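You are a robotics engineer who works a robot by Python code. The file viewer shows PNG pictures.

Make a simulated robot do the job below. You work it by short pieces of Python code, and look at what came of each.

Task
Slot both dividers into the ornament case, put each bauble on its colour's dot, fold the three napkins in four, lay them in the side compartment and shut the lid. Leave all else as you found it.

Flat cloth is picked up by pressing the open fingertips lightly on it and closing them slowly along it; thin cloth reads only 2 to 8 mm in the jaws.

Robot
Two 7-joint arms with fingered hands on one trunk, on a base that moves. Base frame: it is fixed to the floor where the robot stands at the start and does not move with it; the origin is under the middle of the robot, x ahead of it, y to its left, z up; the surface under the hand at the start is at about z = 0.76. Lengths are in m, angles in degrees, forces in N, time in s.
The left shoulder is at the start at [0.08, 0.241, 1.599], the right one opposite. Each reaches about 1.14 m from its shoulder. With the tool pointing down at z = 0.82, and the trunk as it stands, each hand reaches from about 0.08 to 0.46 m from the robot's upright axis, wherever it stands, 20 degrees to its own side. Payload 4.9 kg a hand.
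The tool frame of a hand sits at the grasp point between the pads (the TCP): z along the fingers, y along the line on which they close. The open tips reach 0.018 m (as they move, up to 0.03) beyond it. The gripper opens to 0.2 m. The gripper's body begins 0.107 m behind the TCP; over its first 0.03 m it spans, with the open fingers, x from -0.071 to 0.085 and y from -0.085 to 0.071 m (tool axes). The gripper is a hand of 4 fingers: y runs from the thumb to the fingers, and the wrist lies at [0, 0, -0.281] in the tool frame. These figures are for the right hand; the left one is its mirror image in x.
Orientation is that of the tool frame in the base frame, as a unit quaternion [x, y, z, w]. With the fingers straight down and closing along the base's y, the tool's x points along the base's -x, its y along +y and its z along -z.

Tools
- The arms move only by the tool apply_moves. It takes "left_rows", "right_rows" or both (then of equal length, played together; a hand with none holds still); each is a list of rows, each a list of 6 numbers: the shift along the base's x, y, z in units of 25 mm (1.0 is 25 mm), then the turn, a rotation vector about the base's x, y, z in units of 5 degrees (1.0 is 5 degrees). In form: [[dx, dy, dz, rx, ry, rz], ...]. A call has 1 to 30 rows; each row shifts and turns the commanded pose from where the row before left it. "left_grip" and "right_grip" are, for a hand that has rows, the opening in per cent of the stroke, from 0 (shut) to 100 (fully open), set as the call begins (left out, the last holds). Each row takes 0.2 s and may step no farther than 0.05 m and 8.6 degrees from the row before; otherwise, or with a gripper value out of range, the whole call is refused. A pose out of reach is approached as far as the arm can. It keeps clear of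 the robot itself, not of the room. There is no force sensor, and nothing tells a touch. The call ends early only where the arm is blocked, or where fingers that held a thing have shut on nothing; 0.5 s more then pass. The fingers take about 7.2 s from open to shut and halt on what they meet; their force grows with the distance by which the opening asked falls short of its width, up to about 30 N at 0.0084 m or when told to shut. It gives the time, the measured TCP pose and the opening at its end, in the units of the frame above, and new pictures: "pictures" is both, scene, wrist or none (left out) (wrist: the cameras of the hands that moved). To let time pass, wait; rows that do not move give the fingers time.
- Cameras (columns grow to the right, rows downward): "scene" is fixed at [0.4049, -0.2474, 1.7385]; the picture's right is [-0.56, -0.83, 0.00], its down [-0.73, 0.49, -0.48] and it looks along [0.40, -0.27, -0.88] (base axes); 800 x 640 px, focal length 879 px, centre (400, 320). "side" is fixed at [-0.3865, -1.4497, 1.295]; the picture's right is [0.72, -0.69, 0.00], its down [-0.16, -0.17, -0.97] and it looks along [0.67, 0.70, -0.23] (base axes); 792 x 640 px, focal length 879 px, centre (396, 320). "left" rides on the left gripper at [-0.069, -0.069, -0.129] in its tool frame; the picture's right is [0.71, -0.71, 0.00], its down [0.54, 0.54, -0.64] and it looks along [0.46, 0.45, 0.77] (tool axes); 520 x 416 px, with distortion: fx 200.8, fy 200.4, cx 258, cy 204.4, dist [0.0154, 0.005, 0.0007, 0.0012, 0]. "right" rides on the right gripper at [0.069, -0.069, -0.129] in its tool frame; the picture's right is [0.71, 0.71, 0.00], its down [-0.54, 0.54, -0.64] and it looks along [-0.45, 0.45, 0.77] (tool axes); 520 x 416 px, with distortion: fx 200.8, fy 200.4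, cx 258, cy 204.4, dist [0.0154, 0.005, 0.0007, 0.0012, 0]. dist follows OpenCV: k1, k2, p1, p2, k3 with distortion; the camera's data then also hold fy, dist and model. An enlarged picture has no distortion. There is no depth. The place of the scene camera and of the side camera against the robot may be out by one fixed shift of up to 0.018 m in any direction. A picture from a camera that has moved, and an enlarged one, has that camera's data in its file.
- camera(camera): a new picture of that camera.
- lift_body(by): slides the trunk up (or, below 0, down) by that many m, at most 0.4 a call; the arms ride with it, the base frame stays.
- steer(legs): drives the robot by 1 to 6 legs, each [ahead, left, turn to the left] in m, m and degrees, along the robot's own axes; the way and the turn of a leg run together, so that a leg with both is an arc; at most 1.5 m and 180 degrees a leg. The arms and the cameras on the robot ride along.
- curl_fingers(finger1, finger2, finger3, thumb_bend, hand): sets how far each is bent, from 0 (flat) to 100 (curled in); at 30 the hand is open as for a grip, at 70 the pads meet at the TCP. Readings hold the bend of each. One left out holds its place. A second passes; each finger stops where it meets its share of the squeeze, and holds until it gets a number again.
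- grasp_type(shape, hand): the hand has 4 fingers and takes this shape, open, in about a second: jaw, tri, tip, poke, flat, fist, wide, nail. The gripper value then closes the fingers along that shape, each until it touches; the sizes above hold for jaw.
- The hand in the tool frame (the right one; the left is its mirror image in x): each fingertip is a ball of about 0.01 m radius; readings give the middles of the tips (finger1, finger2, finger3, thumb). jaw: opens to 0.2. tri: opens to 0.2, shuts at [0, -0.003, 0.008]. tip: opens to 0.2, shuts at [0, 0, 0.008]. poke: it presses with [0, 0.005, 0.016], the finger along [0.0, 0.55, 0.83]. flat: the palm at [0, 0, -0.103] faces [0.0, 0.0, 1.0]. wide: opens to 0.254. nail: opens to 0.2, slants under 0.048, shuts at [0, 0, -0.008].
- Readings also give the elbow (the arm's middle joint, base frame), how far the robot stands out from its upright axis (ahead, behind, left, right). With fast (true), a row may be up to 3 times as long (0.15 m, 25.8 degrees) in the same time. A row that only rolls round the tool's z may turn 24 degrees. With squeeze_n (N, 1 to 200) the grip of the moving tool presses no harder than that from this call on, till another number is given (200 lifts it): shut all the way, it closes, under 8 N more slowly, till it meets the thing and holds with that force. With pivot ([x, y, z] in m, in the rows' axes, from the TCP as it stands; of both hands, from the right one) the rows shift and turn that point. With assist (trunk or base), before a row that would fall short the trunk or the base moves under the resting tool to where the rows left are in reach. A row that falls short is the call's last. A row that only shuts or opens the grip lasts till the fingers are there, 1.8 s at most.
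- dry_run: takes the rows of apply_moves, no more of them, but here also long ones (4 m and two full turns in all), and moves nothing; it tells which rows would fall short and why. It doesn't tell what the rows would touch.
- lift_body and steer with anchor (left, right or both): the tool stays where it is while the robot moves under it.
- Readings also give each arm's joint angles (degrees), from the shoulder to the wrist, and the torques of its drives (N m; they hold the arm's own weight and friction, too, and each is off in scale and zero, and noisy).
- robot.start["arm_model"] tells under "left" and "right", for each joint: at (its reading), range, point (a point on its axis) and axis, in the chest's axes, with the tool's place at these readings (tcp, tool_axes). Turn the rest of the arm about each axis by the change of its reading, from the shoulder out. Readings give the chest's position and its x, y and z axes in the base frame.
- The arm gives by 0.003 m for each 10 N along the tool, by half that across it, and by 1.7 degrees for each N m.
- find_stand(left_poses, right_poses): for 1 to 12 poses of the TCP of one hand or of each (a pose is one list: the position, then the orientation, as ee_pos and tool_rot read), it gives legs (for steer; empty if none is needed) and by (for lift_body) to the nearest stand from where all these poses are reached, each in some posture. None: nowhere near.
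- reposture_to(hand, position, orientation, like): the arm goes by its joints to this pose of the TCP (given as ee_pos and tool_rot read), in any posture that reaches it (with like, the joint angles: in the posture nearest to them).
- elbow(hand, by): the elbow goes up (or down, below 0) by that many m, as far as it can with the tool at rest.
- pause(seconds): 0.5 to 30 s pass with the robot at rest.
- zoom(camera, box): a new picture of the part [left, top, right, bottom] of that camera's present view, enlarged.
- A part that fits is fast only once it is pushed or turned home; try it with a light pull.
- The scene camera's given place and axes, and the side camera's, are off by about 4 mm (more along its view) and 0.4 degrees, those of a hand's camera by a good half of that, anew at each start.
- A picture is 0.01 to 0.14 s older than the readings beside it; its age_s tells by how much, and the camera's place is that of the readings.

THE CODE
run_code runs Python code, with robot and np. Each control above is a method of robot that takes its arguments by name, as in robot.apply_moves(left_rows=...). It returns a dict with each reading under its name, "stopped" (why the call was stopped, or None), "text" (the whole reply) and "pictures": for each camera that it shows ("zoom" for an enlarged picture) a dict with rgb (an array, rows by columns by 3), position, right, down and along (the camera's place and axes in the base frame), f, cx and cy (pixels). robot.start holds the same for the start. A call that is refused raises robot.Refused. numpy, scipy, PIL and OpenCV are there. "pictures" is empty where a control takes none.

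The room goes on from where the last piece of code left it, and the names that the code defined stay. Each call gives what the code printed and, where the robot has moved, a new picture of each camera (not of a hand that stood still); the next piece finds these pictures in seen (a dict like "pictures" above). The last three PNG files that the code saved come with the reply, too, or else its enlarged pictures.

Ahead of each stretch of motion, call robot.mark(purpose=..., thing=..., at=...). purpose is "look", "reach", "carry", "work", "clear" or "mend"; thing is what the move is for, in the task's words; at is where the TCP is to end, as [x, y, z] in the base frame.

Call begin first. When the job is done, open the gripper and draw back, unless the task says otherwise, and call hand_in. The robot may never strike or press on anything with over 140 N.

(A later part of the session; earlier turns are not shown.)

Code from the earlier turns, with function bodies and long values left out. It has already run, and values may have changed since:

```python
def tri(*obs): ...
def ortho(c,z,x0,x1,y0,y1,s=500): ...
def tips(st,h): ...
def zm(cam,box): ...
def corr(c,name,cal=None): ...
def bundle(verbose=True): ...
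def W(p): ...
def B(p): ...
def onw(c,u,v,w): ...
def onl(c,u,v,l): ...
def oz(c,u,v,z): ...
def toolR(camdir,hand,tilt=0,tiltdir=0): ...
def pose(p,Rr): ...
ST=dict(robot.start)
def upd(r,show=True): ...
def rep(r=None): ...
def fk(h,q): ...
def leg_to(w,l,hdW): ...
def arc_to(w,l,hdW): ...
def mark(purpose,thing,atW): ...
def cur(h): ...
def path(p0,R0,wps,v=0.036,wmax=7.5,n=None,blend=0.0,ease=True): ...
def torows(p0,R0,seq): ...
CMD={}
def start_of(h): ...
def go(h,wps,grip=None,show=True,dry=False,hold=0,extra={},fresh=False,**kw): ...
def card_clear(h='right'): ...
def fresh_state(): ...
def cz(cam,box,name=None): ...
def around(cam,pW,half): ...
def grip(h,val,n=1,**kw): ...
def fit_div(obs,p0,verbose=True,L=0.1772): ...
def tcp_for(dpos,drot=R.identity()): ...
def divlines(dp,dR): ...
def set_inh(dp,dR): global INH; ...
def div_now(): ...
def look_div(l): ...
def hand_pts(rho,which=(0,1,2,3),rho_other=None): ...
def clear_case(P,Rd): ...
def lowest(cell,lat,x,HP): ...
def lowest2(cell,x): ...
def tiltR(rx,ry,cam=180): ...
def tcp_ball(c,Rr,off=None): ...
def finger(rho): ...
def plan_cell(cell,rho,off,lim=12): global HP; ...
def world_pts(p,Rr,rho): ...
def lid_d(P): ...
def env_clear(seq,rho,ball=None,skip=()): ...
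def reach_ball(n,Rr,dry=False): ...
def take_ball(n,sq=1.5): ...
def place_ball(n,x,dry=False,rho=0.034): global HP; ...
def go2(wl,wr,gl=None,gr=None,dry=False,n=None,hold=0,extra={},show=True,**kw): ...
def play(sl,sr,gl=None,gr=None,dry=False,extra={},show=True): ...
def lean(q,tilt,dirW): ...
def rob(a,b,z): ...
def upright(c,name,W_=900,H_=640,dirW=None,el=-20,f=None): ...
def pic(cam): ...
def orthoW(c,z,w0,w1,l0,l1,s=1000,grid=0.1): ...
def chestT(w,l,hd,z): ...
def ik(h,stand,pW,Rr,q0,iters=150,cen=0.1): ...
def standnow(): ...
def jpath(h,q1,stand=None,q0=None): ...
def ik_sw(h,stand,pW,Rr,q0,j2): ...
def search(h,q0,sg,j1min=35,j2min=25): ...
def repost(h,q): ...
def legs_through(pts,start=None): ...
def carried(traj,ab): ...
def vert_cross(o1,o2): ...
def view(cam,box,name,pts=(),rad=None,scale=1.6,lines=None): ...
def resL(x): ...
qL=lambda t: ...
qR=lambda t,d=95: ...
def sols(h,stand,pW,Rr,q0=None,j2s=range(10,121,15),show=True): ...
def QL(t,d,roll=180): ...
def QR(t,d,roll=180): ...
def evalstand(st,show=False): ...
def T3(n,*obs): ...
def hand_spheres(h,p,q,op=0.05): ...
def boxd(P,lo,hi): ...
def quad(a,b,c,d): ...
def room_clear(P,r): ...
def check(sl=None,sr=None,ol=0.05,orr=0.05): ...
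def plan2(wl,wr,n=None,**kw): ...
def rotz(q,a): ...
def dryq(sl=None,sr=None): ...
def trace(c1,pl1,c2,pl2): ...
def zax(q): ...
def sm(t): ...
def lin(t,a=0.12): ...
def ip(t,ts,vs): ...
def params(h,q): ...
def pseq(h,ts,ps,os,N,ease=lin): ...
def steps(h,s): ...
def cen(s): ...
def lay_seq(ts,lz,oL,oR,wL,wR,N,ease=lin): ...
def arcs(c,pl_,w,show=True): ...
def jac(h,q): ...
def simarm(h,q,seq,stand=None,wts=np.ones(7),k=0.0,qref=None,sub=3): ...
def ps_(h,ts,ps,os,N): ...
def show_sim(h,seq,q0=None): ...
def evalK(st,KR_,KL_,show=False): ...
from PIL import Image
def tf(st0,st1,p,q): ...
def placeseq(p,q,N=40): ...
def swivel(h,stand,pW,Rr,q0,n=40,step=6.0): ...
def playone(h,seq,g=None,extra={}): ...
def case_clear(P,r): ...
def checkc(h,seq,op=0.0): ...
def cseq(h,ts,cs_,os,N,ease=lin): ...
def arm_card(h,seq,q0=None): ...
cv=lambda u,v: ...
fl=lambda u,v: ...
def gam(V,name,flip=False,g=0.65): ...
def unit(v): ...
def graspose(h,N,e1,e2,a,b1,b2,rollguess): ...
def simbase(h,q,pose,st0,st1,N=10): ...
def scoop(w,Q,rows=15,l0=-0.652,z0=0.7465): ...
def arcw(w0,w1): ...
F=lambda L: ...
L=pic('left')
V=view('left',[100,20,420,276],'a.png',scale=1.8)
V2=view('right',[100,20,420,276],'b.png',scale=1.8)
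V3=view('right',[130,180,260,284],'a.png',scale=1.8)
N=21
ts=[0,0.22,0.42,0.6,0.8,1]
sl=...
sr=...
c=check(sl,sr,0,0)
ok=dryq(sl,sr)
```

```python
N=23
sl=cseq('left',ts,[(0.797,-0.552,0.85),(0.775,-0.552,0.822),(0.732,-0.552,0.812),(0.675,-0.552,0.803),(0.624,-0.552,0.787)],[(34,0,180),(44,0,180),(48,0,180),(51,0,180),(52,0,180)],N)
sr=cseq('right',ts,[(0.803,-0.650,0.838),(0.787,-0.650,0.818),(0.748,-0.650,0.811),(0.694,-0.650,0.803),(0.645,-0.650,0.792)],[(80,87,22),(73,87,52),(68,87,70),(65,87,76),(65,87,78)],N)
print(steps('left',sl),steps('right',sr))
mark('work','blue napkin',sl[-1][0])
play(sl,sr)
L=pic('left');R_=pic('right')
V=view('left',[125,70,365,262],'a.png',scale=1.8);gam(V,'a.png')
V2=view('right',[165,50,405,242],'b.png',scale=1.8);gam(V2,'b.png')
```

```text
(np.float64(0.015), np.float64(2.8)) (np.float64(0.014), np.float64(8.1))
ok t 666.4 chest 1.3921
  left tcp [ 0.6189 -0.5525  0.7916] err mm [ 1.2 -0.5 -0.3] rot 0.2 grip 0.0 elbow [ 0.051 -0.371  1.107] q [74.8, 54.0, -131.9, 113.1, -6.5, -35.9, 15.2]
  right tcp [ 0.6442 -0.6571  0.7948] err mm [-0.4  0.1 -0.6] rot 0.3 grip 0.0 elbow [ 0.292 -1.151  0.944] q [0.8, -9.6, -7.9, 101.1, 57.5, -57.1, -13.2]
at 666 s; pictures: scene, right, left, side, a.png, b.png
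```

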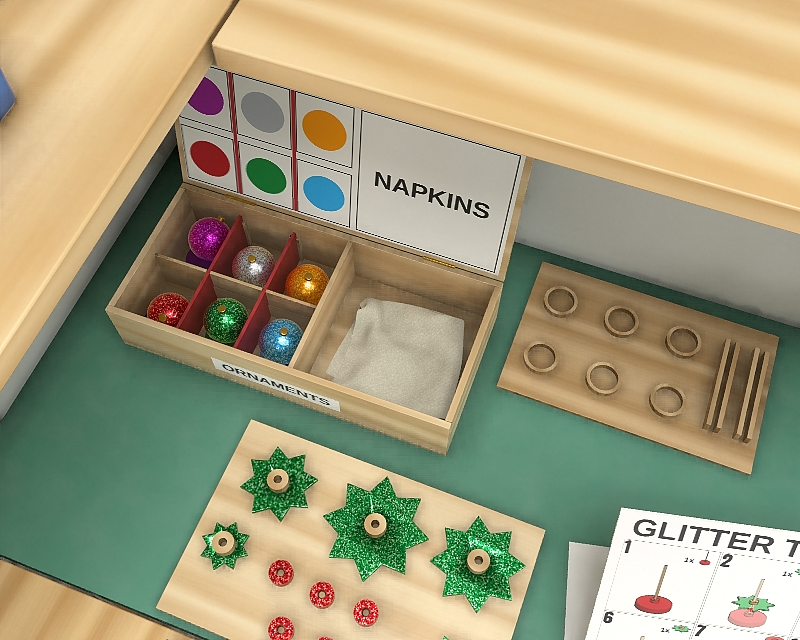

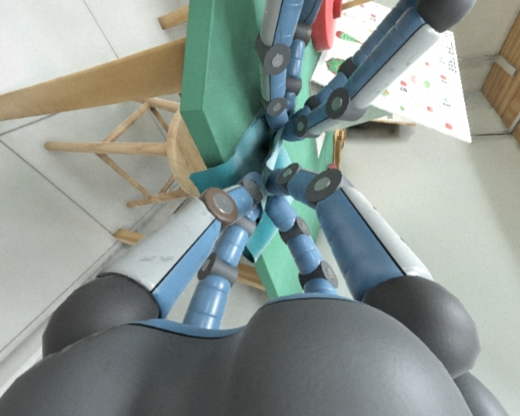

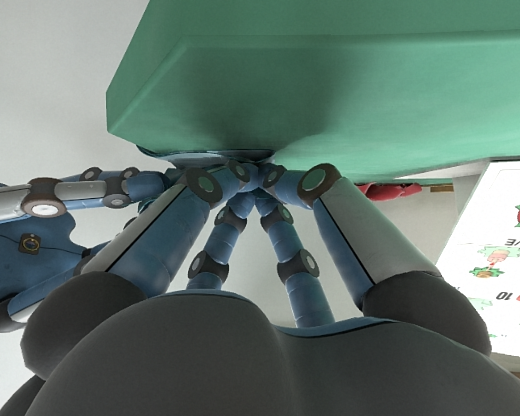

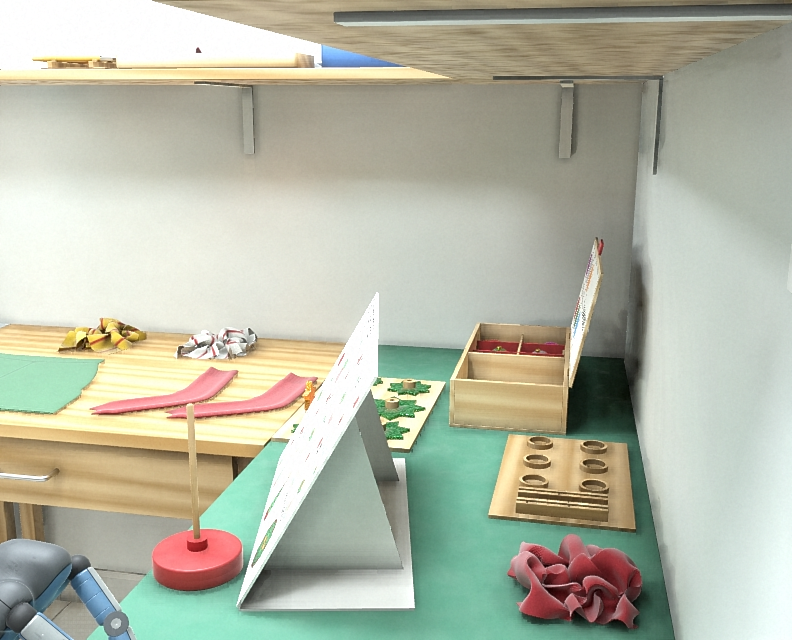

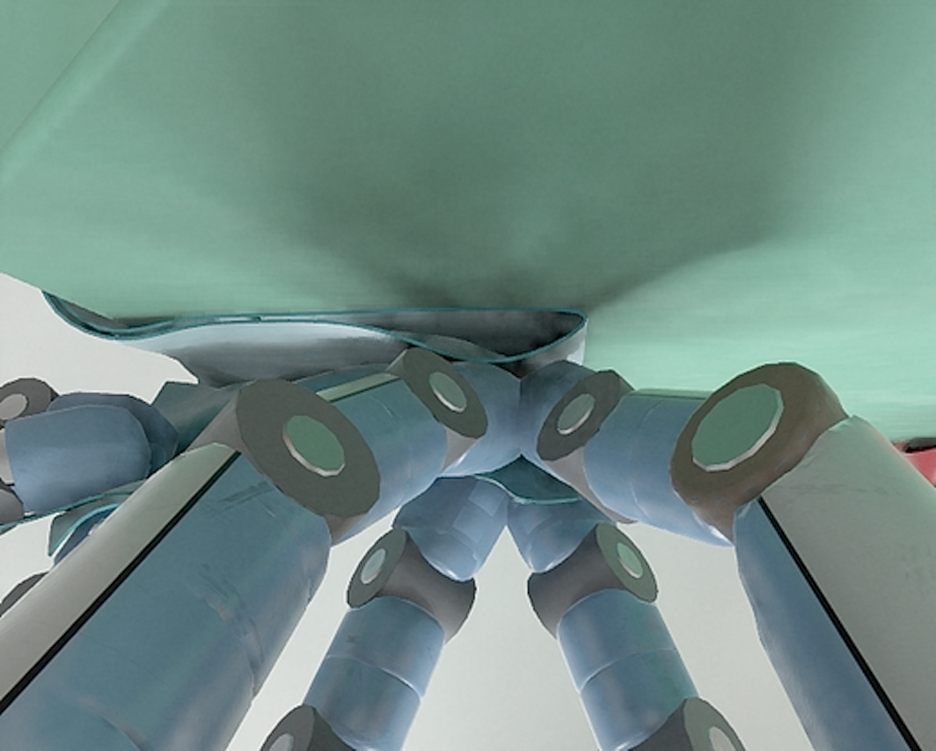

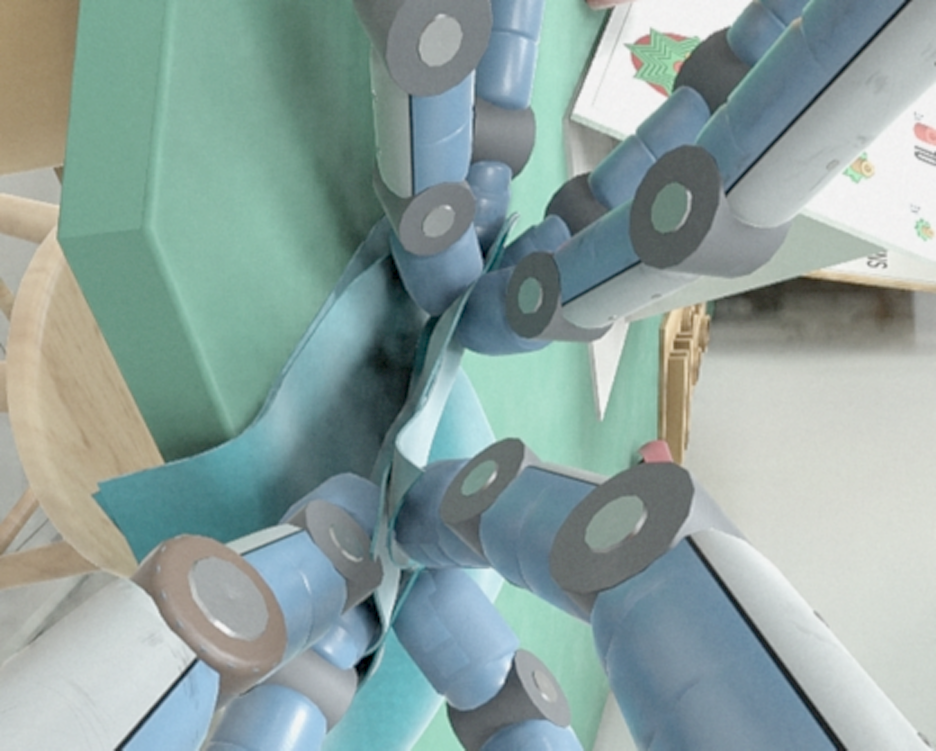

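```python
sr=cseq('right',[0,0.4,0.7,1],[(0.645,-0.652,0.798),(0.646,-0.685,0.806),(0.65,-0.735,0.815)],[(65,87,78),(68,87,79),(74,87,82)],9)
print(steps('right',sr));check(None,sr,0,0.03)
mark('clear','blue napkin',sr[-1][0])
playone('right',sr,g=14)
V2=view('right',[140,60,380,252],'b.png',scale=1.8);gam(V2,'b.png')
```

```text
(np.float64(0.022), np.float64(3.0))
clear: {'Ltable': (0.01, 0), 'Rtable': (0.012, 0), 'LR': (0.043, 1)}
ok t 669.9 right tcp [ 0.6503 -0.7433  0.8166] err mm [ 0.7 -0.6 -0.6] grip 0.028 elbow [ 0.254 -1.171  0.95 ] q [5.2, -15.2, 0.6, 103.3, 73.5, -65.1, -31.8] chest 1.3921
at 670 s; pictures: scene, right, side, b.png
```

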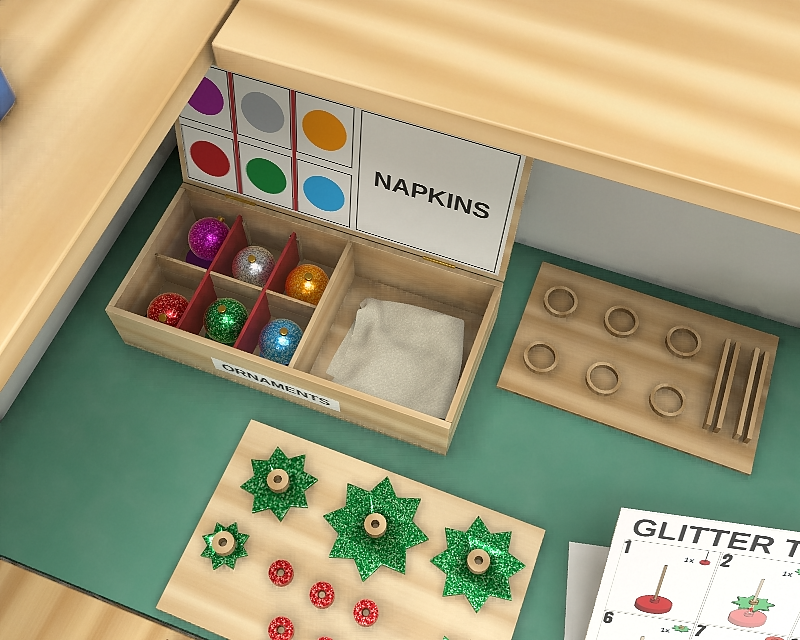

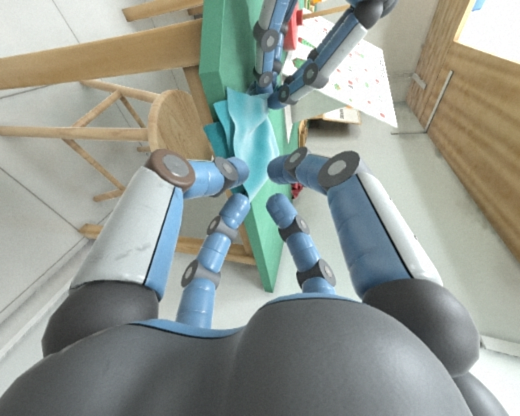

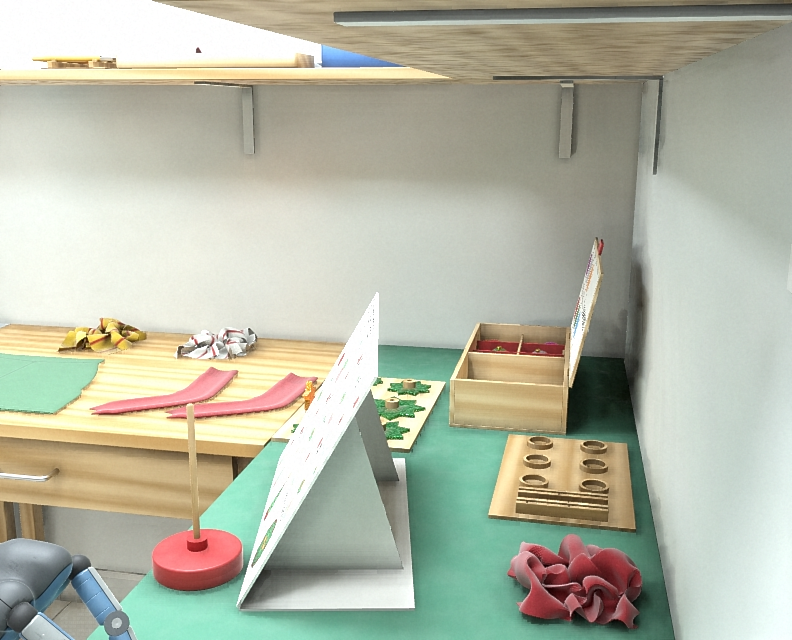

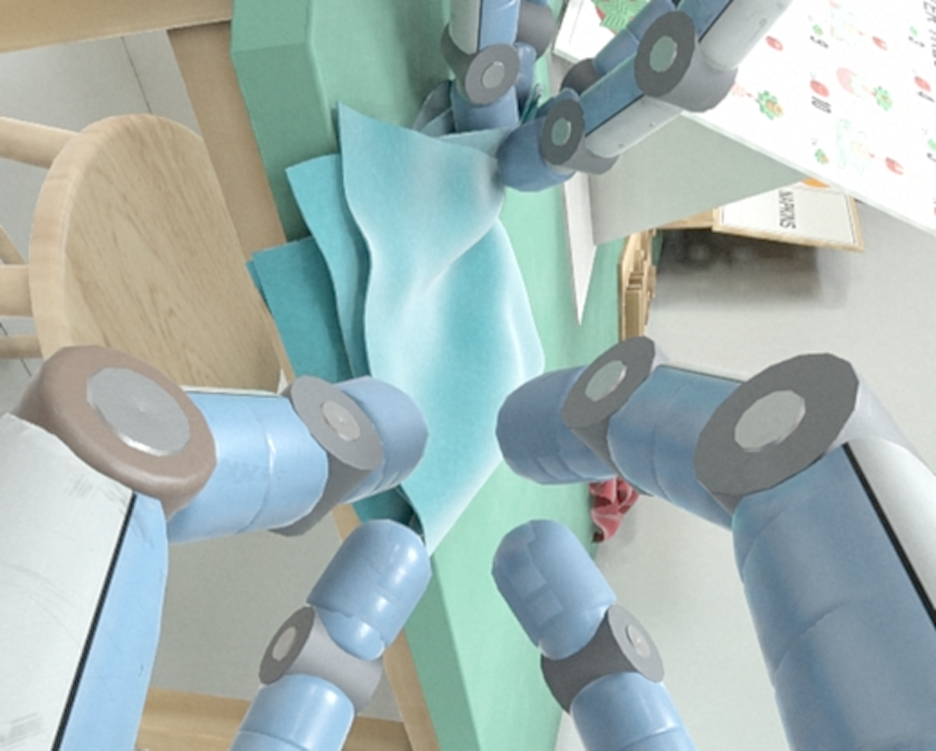

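```python
print(rob(0.54,0.21,0.85))
sl=cseq('left',[0,0.36,0.62,1],[(0.622,-0.552,0.7935),(0.585,-0.549,0.803),(0.525,-0.528,0.85)],[(52,0,180),(50,0,180),(35,10,180)],11)
print(steps('left',sl));check(sl,None,0.028,0.03)
mark('clear','blue napkin',sl[-1][0])
playone('left',sl,g=14)
L=pic('left');R_=pic('right')
V=view('left',[150,100,330,244],'a.png',scale=1.8);gam(V,'a.png',flip=True)
V2=view('right',[165,65,345,209],'b.png',scale=1.8);gam(V2,'b.png')
```

```text
[ 0.5169 -0.5259  0.85  ]
(np.float64(0.023), np.float64(6.4))
clear: {'Ltable': (0.003, 0)}
ok t 673.2 left tcp [ 0.5213 -0.5274  0.8566] err mm [0.9 1.4 0. ] grip 0.0275 elbow [ 0.04  -0.317  1.192] q [74.8, 66.9, -129.8, 131.2, 14.6, -59.8, 17.5] chest 1.392
at 673 s; pictures: scene, left, side, a.png, b.png
```

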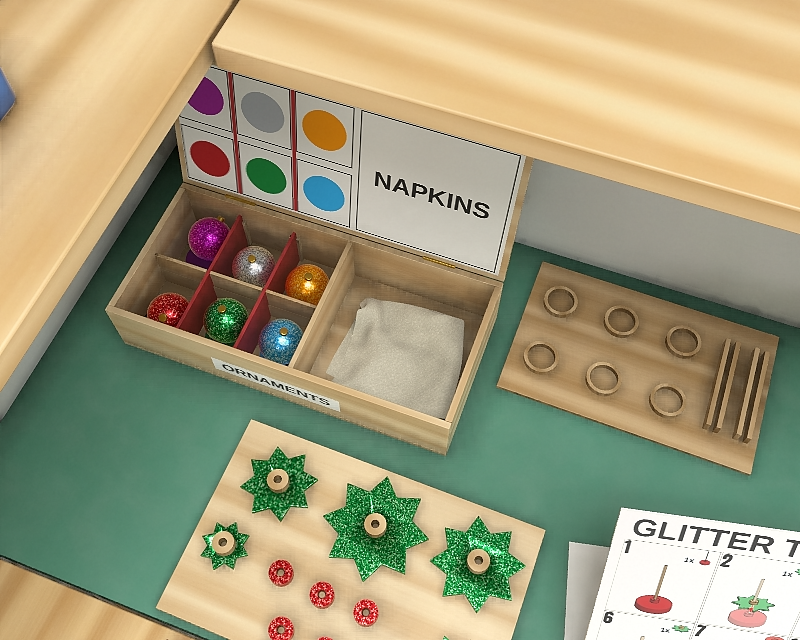

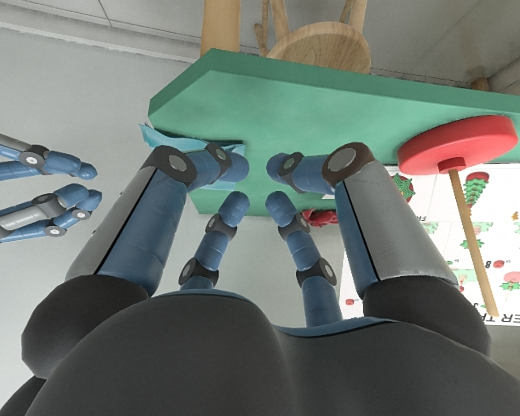

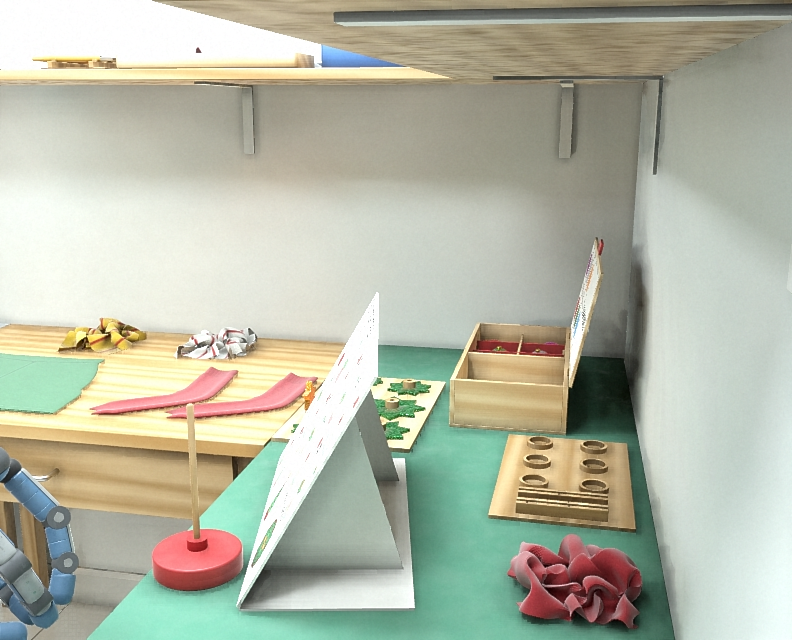

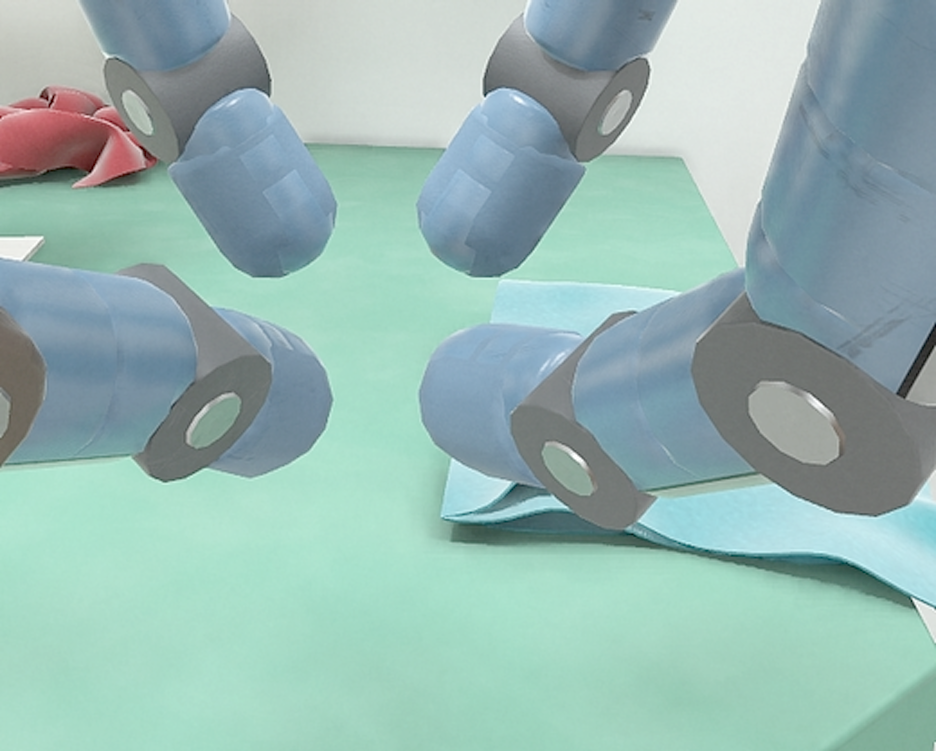

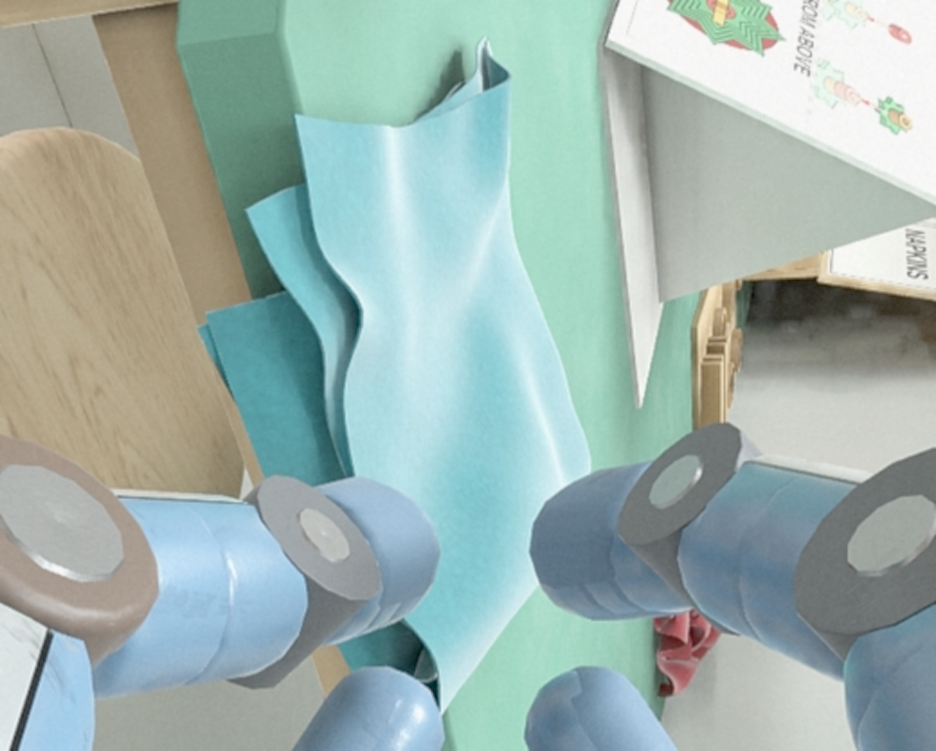

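```python
H_,W_=V['rgb'].shape[:2]
fl=lambda u,v:(W_-1-u,H_-1-v)
T3('top fold corner',(V,*fl(441,517)),(V2,485,38))
T3('crease fold',(V,*fl(499,280)),(V2,590,465))
V4=view('left',[125,100,265,212],'a.png',scale=1.8);gam(V4,'a.png',flip=True)
print(oz(V,*fl(452,540),0.762))
```

```text
top fold corner [ 0.6046 -0.5309  0.7661] [0.6 0.6] d from L 0.123 R 0.223
crease fold [ 0.7336 -0.5375  0.7859] [0.6 0.6] d from L 0.224 R 0.224
[ 0.6002 -0.5342  0.762 ]
at 673 s; pictures: a.png
```

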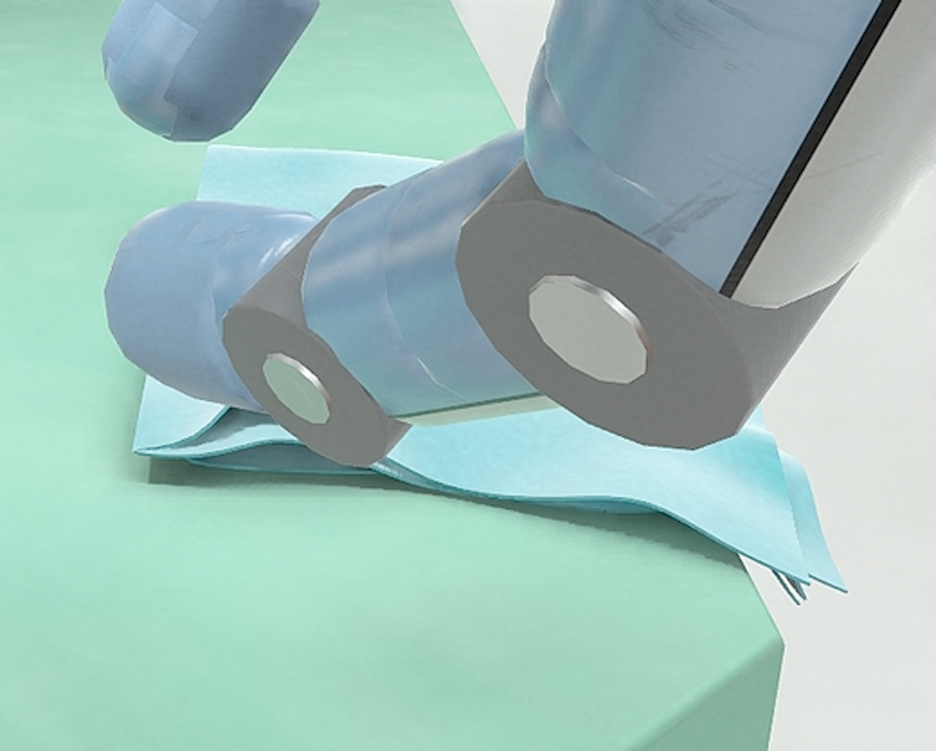

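```python
T3('hem top',(V4,*fl(808,583)),(V2,296,115));T3('hem 2',(V4,*fl(846,591)),(V2,246,209));T3('hem bot',(V4,*fl(800,603)),(V2,200,327))
print(onl(V2,442,712,-0.665),onl(V2,442,712,-0.68))
Qp=QR(90,88,90)
sr=pseq('right',[0,0.55,1],[start_of('right')[0],(0.672,-0.735,0.755),(0.675,-0.705,0.749)],[params('right',start_of('right')[1]),(88,88,89),(90,88,90)],12)
print(steps('right',sr));check(None,sr,0.028,0.094);dryq(None,sr)
```

```text
hem top [ 0.5922 -0.6482  0.7613] [1. 1.] d from L 0.169 R 0.125
hem 2 [ 0.6049 -0.6602  0.7518] [0.8 0.8] d from L 0.189 R 0.115
hem bot [ 0.627  -0.6623  0.7336] [1.1 1.1] d from L 0.211 R 0.118
[ 0.7351 -0.665   0.7704] [ 0.7205 -0.68    0.7778]
(np.float64(0.015), np.float64(3.5))
clear: {'Ltable': (0.069, 0), 'Rtable': (0.048, 11)}
12 every row is in reach
at 673 s; pictures: scene, side
```

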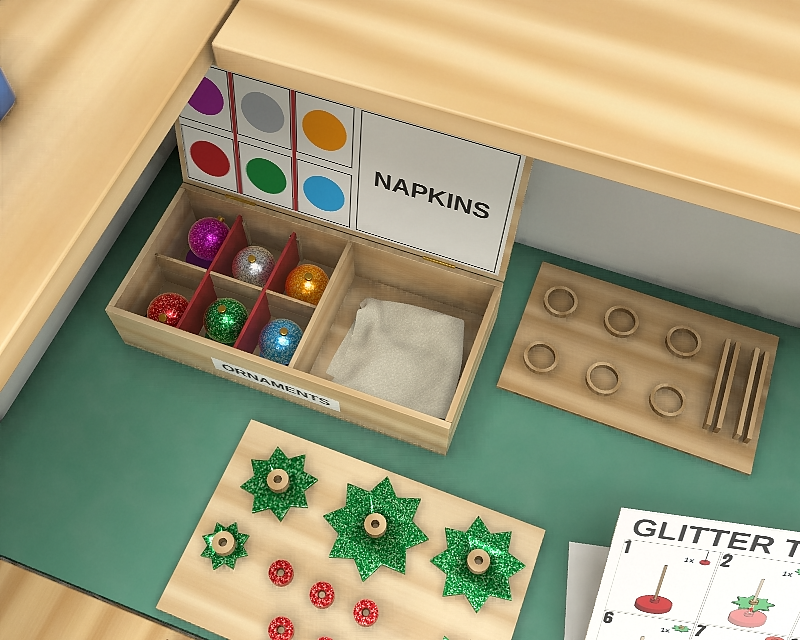

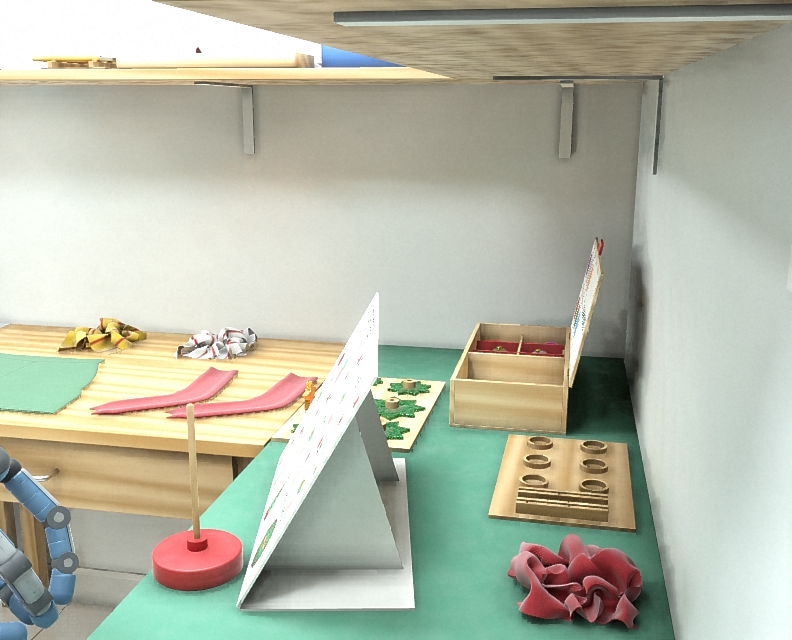

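```python
mark('reach','blue napkin',(0.675,-0.652,0.749))
playone('right',sr,g=47)
R2=pic('right')
V5=view('right',[170,85,350,229],'b.png',scale=1.8);gam(V5,'b.png')
```

```text
ok t 675.8 right tcp [ 0.6758 -0.7058  0.7491] err mm [ 0.8 -0.8  0.1] grip 0.093 elbow [ 0.328 -1.137  0.943] q [6.3, -4.7, -2.1, 72.8, 100.1, -66.0, -68.9] chest 1.3921
at 676 s; pictures: scene, right, side, b.png
```

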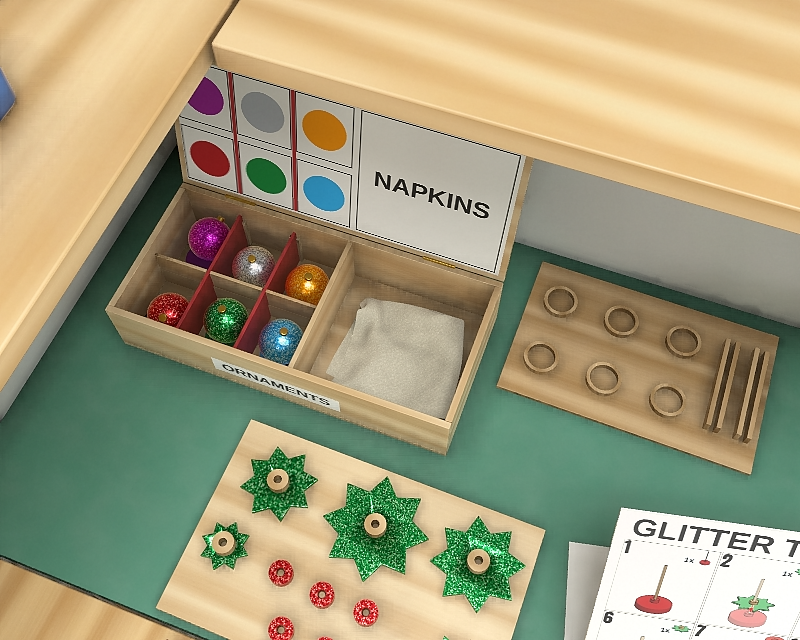

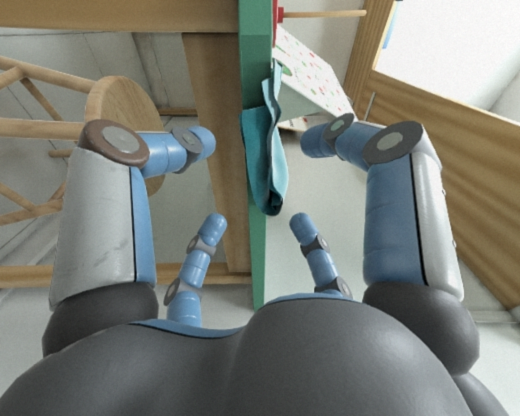

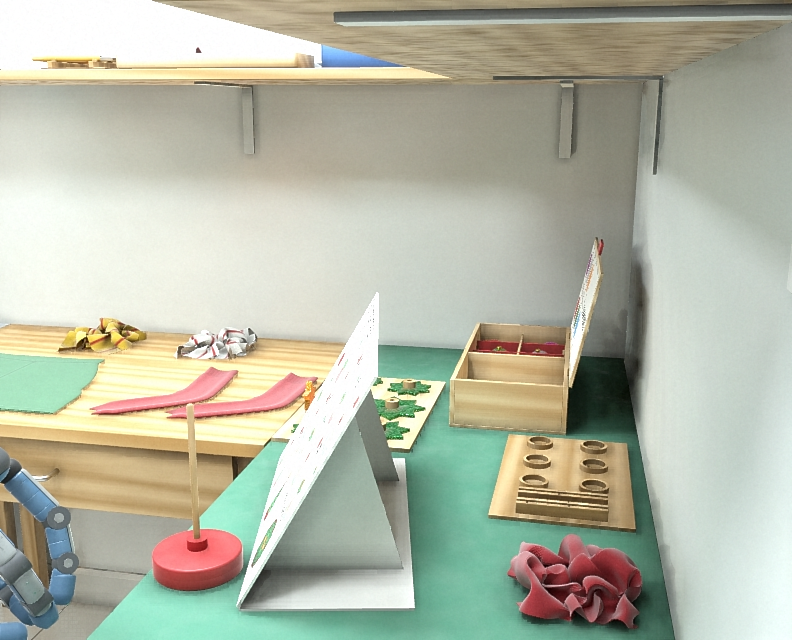

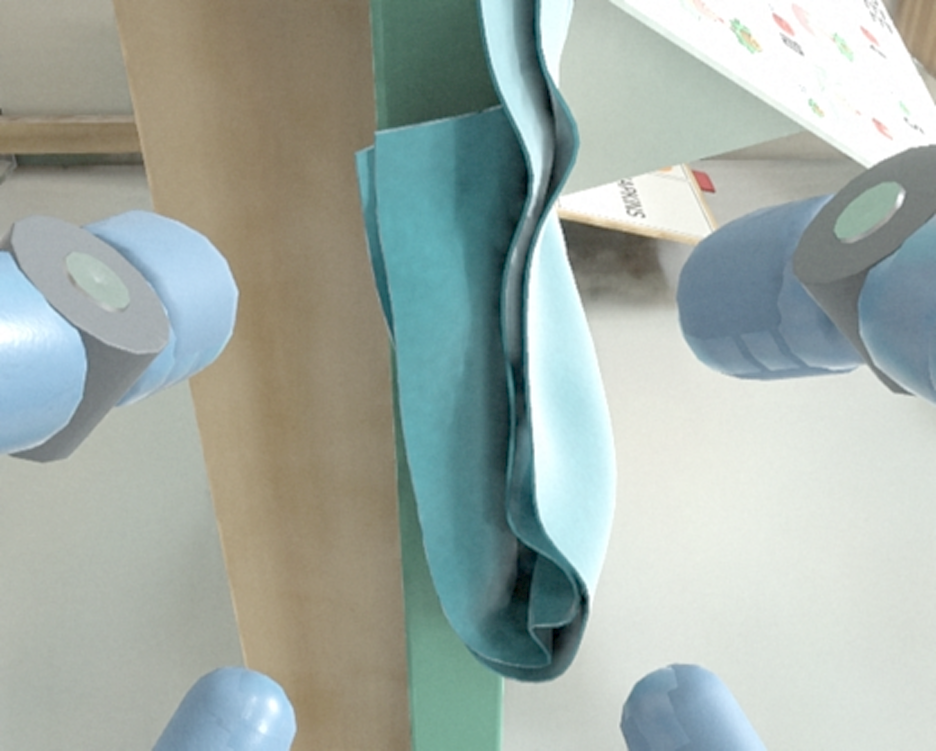

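```python
topA=[(296,115),(305,190),(320,245),(358,295),(362,325),(348,370),(345,430),(355,478)]
topB=[(538,0),(548,70),(575,130),(565,185),(537,240),(527,310),(530,420),(540,500),(560,550),(588,600)]
for z in (0.76,0.765,0.77): print(z,[oz(V2,*p,z)[:2].round(3).tolist() for p in topA])
for l in (-0.65,-0.66,-0.67): print(l,[onl(V5,*p,l)[[0,2]].round(3).tolist() for p in topB])
```

```text
0.76 [[0.594, -0.644], [0.606, -0.648], [0.617, -0.647], [0.633, -0.635], [0.639, -0.636], [0.644, -0.649], [0.655, -0.658], [0.666, -0.659]]
0.765 [[0.591, -0.654], [0.603, -0.658], [0.614, -0.657], [0.629, -0.645], [0.635, -0.647], [0.64, -0.659], [0.649, -0.667], [0.661, -0.669]]
0.77 [[0.589, -0.664], [0.601, -0.668], [0.611, -0.667], [0.625, -0.656], [0.631, -0.657], [0.635, -0.669], [0.644, -0.677], [0.655, -0.678]]
-0.65 [[0.61, 0.762], [0.619, 0.764], [0.628, 0.769], [0.637, 0.768], [0.647, 0.764], [0.66, 0.762], [0.683, 0.764], [0.702, 0.767], [0.716, 0.772], [0.73, 0.779]]
-0.66 [[0.608, 0.761], [0.617, 0.763], [0.625, 0.768], [0.634, 0.767], [0.642, 0.763], [0.655, 0.762], [0.677, 0.763], [0.695, 0.766], [0.708, 0.771], [0.721, 0.777]]
-0.67 [[0.606, 0.761], [0.614, 0.763], [0.622, 0.767], [0.63, 0.766], [0.638, 0.762], [0.65, 0.761], [0.671, 0.762], [0.688, 0.765], [0.7, 0.769], [0.713, 0.776]]
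at 676 s; pictures: none, as the robot has not moved
```

```python
print(ST['right_fingertips']);print(W(tips(ST,'right')).round(4))
def scoop2(w,Q,rows=18):
    ts=np.array([0,4,8,12,15,18])/18
    ps=[start_of('right')[0],(w,-0.655,0.7505),(w,-0.661,0.7565),(w,-0.6625,0.769),(w,-0.658,0.7775),(w,-0.656,0.779)]
    return [(ip(i/rows,ts,ps),Q) for i in range(1,rows+1)]
def tipclear(seq,o0,rate=0.0056):
    out=[]
    for i,(p,q) in enumerate(seq):
        o=max(o0-rate*(i+1),0.002);d=0.707*(o/2+0.01)+0.001
        res=[]
        for s in(-1,1):
            l=p[1]+0.009;z=p[2]+s*d
            dl=max(-0.641-l,0);dz=max(z-0.761,0.736-z,0);res.append(round(float(np.hypot(dl,dz)-0.01),4))
        out.append((round(o,3),*res))
    return out
p0=np.array([0.678,-0.652,0.749])
old=CMD['right'];CMD['right']=(p0,Qp);s2=scoop2(0.678,Qp);CMD['right']=old
for rate in(0.0056,0.0063):print(tipclear(s2,0.094,rate))
```

```text
[[0.0571, 0.0005, 0.0081], [0.0006, 0.0575, 0.0073], [-0.0569, 0.0002, 0.0077], [0.0002, -0.0572, 0.0091]]
[[ 0.6363 -0.6963  0.79  ]
 [ 0.7165 -0.6999  0.7899]
 [ 0.7162 -0.6996  0.7087]
 [ 0.6353 -0.6954  0.709 ]]
[(0.088, 0.0163, 0.0176), (0.083, 0.0141, 0.016), (0.077, 0.0118, 0.0146), (0.072, 0.0095, 0.0134), (0.066, 0.0072, 0.0127), (0.06, 0.0051, 0.0127), (0.055, 0.0033, 0.0132), (0.049, 0.0021, 0.0137), (0.044, 0.0016, 0.0144), (0.038, 0.002, 0.0158), (0.032, 0.0024, 0.0173), (0.027, 0.0025, 0.0184), (0.021, 0.0015, 0.0193), (0.016, -0.0004, 0.0197), (0.01, -0.0006, 0.0192), (0.004, 0.0004, 0.0178), (0.002, 0.0011, 0.0173), (0.002, 0.001, 0.0174)]
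[(0.088, 0.0161, 0.0173), (0.081, 0.0136, 0.0155), (0.075, 0.0111, 0.0139), (0.069, 0.0086, 0.0125), (0.062, 0.0061, 0.0115), (0.056, 0.0038, 0.0114), (0.05, 0.0022, 0.0116), (0.044, 0.0014, 0.0119), (0.037, 0.0016, 0.0125), (0.031, 0.002, 0.0136), (0.025, 0.0024, 0.0149), (0.018, 0.0025, 0.0158), (0.012, 0.0015, 0.0163), (0.006, 0.0006, 0.0165), (0.002, 0.0011, 0.0165), (0.002, 0.0011, 0.017), (0.002, 0.0011, 0.0173), (0.002, 0.001, 0.0174)]
at 676 s; pictures: none, as the robot has not moved
```

```python
def scoop2(w,Q,rows=18):
    ts=np.array([0,4,8,12,15,18])/18
    ps=[start_of('right')[0],(w,-0.656,0.7505),(w,-0.662,0.757),(w,-0.6635,0.770),(w,-0.660,0.779),(w,-0.657,0.781)]
    return [(ip(i/rows,ts,ps),Q) for i in range(1,rows+1)]
p=start_of('right')[0]
playone('right',[(p+(p0-p)*k,Qp) for k in(0.3,0.62,0.88,1)])
s2=scoop2(0.678,Qp);print(min(c[1] for c in tipclear(s2,0.094)))
playone('right',s2,g=0,extra=dict(squeeze_n=12))
print(W(tips(ST,'right')).round(4))
V5=view('right',[200,120,330,224],'b.png',scale=1.8);gam(V5,'b.png')
V4=view('left',[110,95,265,219],'a.png',scale=1.8);gam(V4,'a.png',flip=True)
```

```text
ok t 677.1 right tcp [ 0.6788 -0.6527  0.7484] err mm [ 0.8 -0.7 -0.6] grip 0.093 elbow [ 0.353 -1.123  0.944] q [3.3, -1.1, -6.0, 68.8, 103.8, -60.0, -71.3] chest 1.3921
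0.0016
ok t 682.9 right tcp [ 0.6857 -0.6644  0.7634] err mm [  7.7  -7.4 -17.6] grip 0.031 elbow [ 0.331 -1.134  0.943] q [3.9, -4.4, -5.0, 77.1, 97.6, -57.7, -67.6] chest 1.3918
[[ 0.6753 -0.6596  0.771 ]
 [ 0.6949 -0.6609  0.7721]
 [ 0.6961 -0.6628  0.7512]
 [ 0.661  -0.6525  0.7341]]
at 683 s; pictures: scene, right, side, b.png, a.png
```

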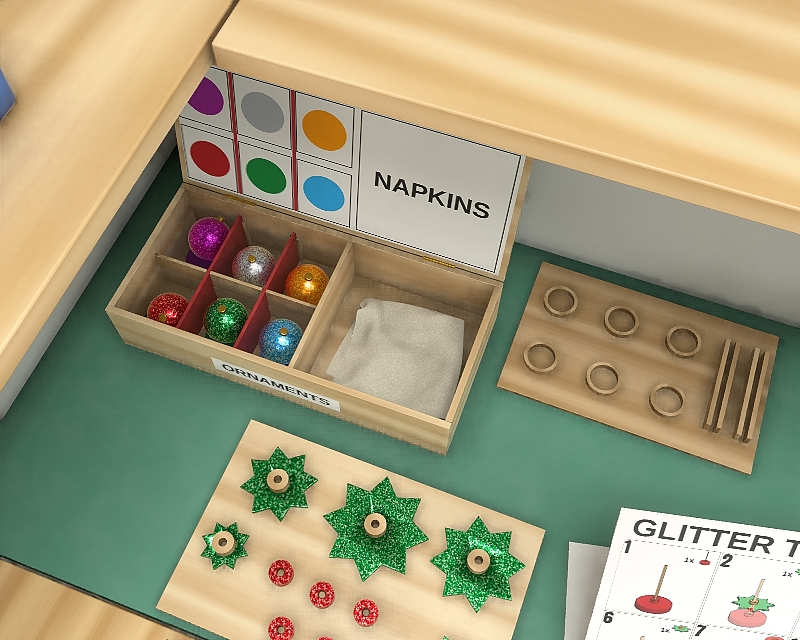

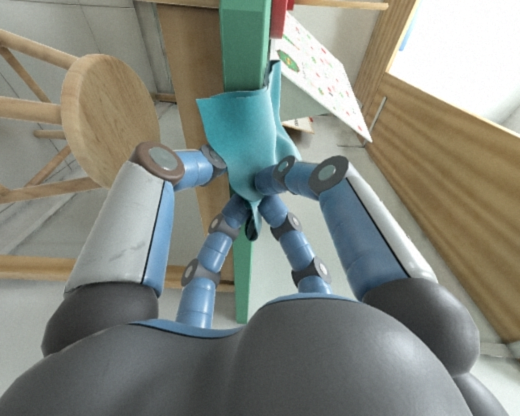

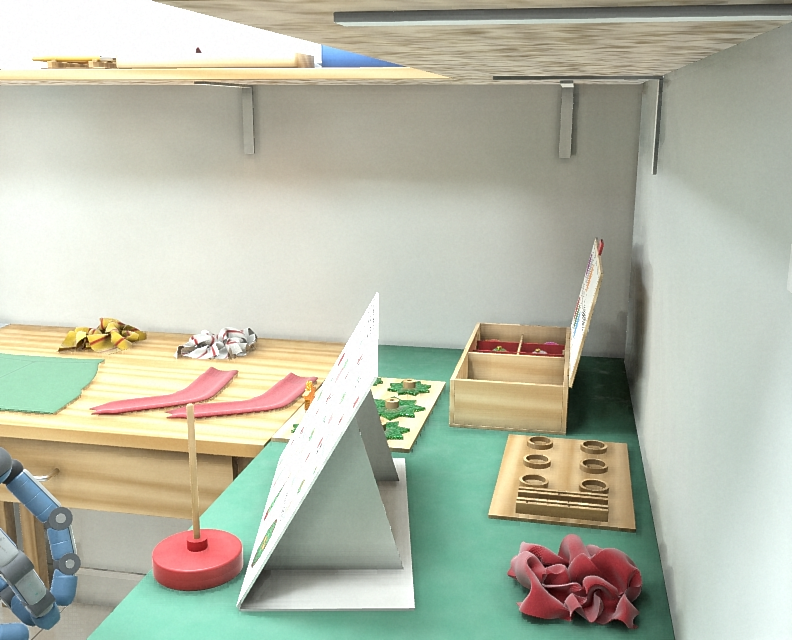

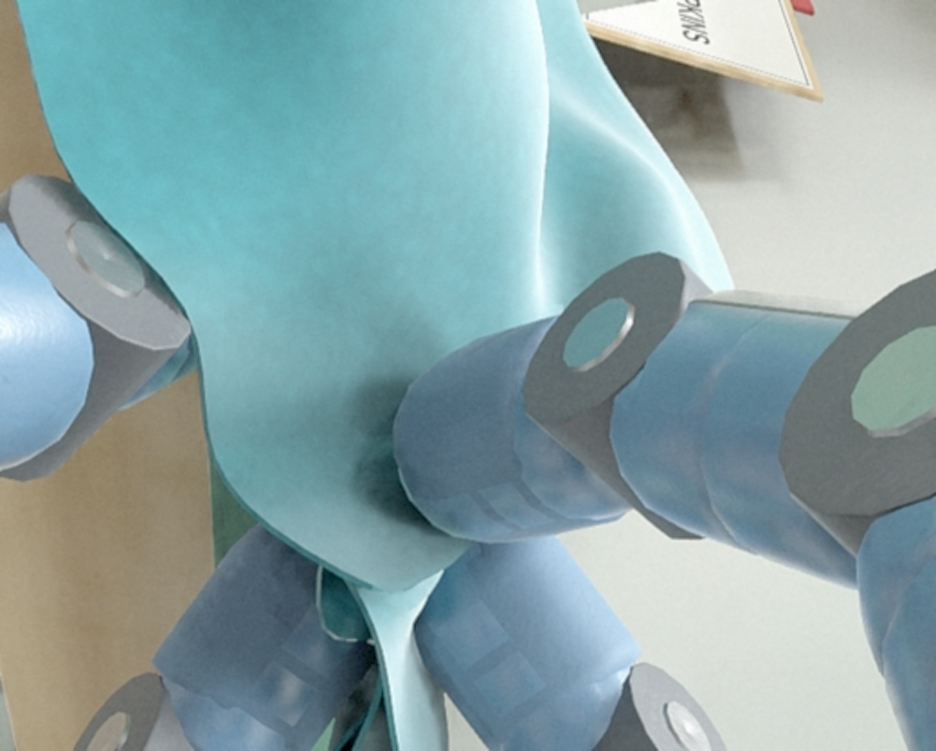

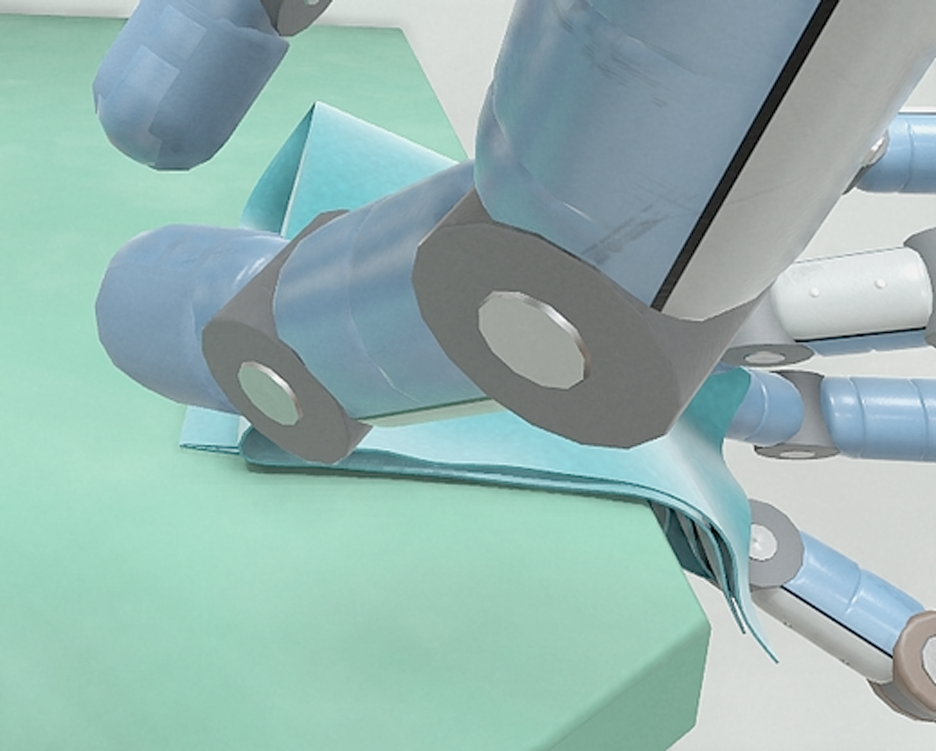

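```python
p=start_of('right')[0];p1=np.array([0.684,-0.672,0.765])
mark('mend','blue napkin',p1)
playone('right',[(p+(p1-p)*k,Qp) for k in(0.45,0.8,1,1,1)])
print(W(tips(ST,'right')).round(4),ST['right_bend'])
V5=view('right',[170,85,350,229],'b.png',scale=1.8);gam(V5,'b.png')
V4=view('left',[110,95,265,219],'a.png',scale=1.8);gam(V4,'a.png',flip=True)
```

```text
ok t 684.5 right tcp [ 0.6845 -0.6733  0.7648] err mm [ 0.5 -1.3 -0.2] grip 0.025 elbow [ 0.343 -1.129  0.944] q [4.7, -2.7, -4.2, 73.0, 100.7, -62.6, -67.5] chest 1.3921
[[ 0.6738 -0.6689  0.7736]
 [ 0.695  -0.6689  0.7744]
 [ 0.6969 -0.6686  0.7517]
 [ 0.6719 -0.6672  0.7513]] [70.0, 70.0, 68.0, 65.0]
at 685 s; pictures: scene, right, side, b.png, a.png
```

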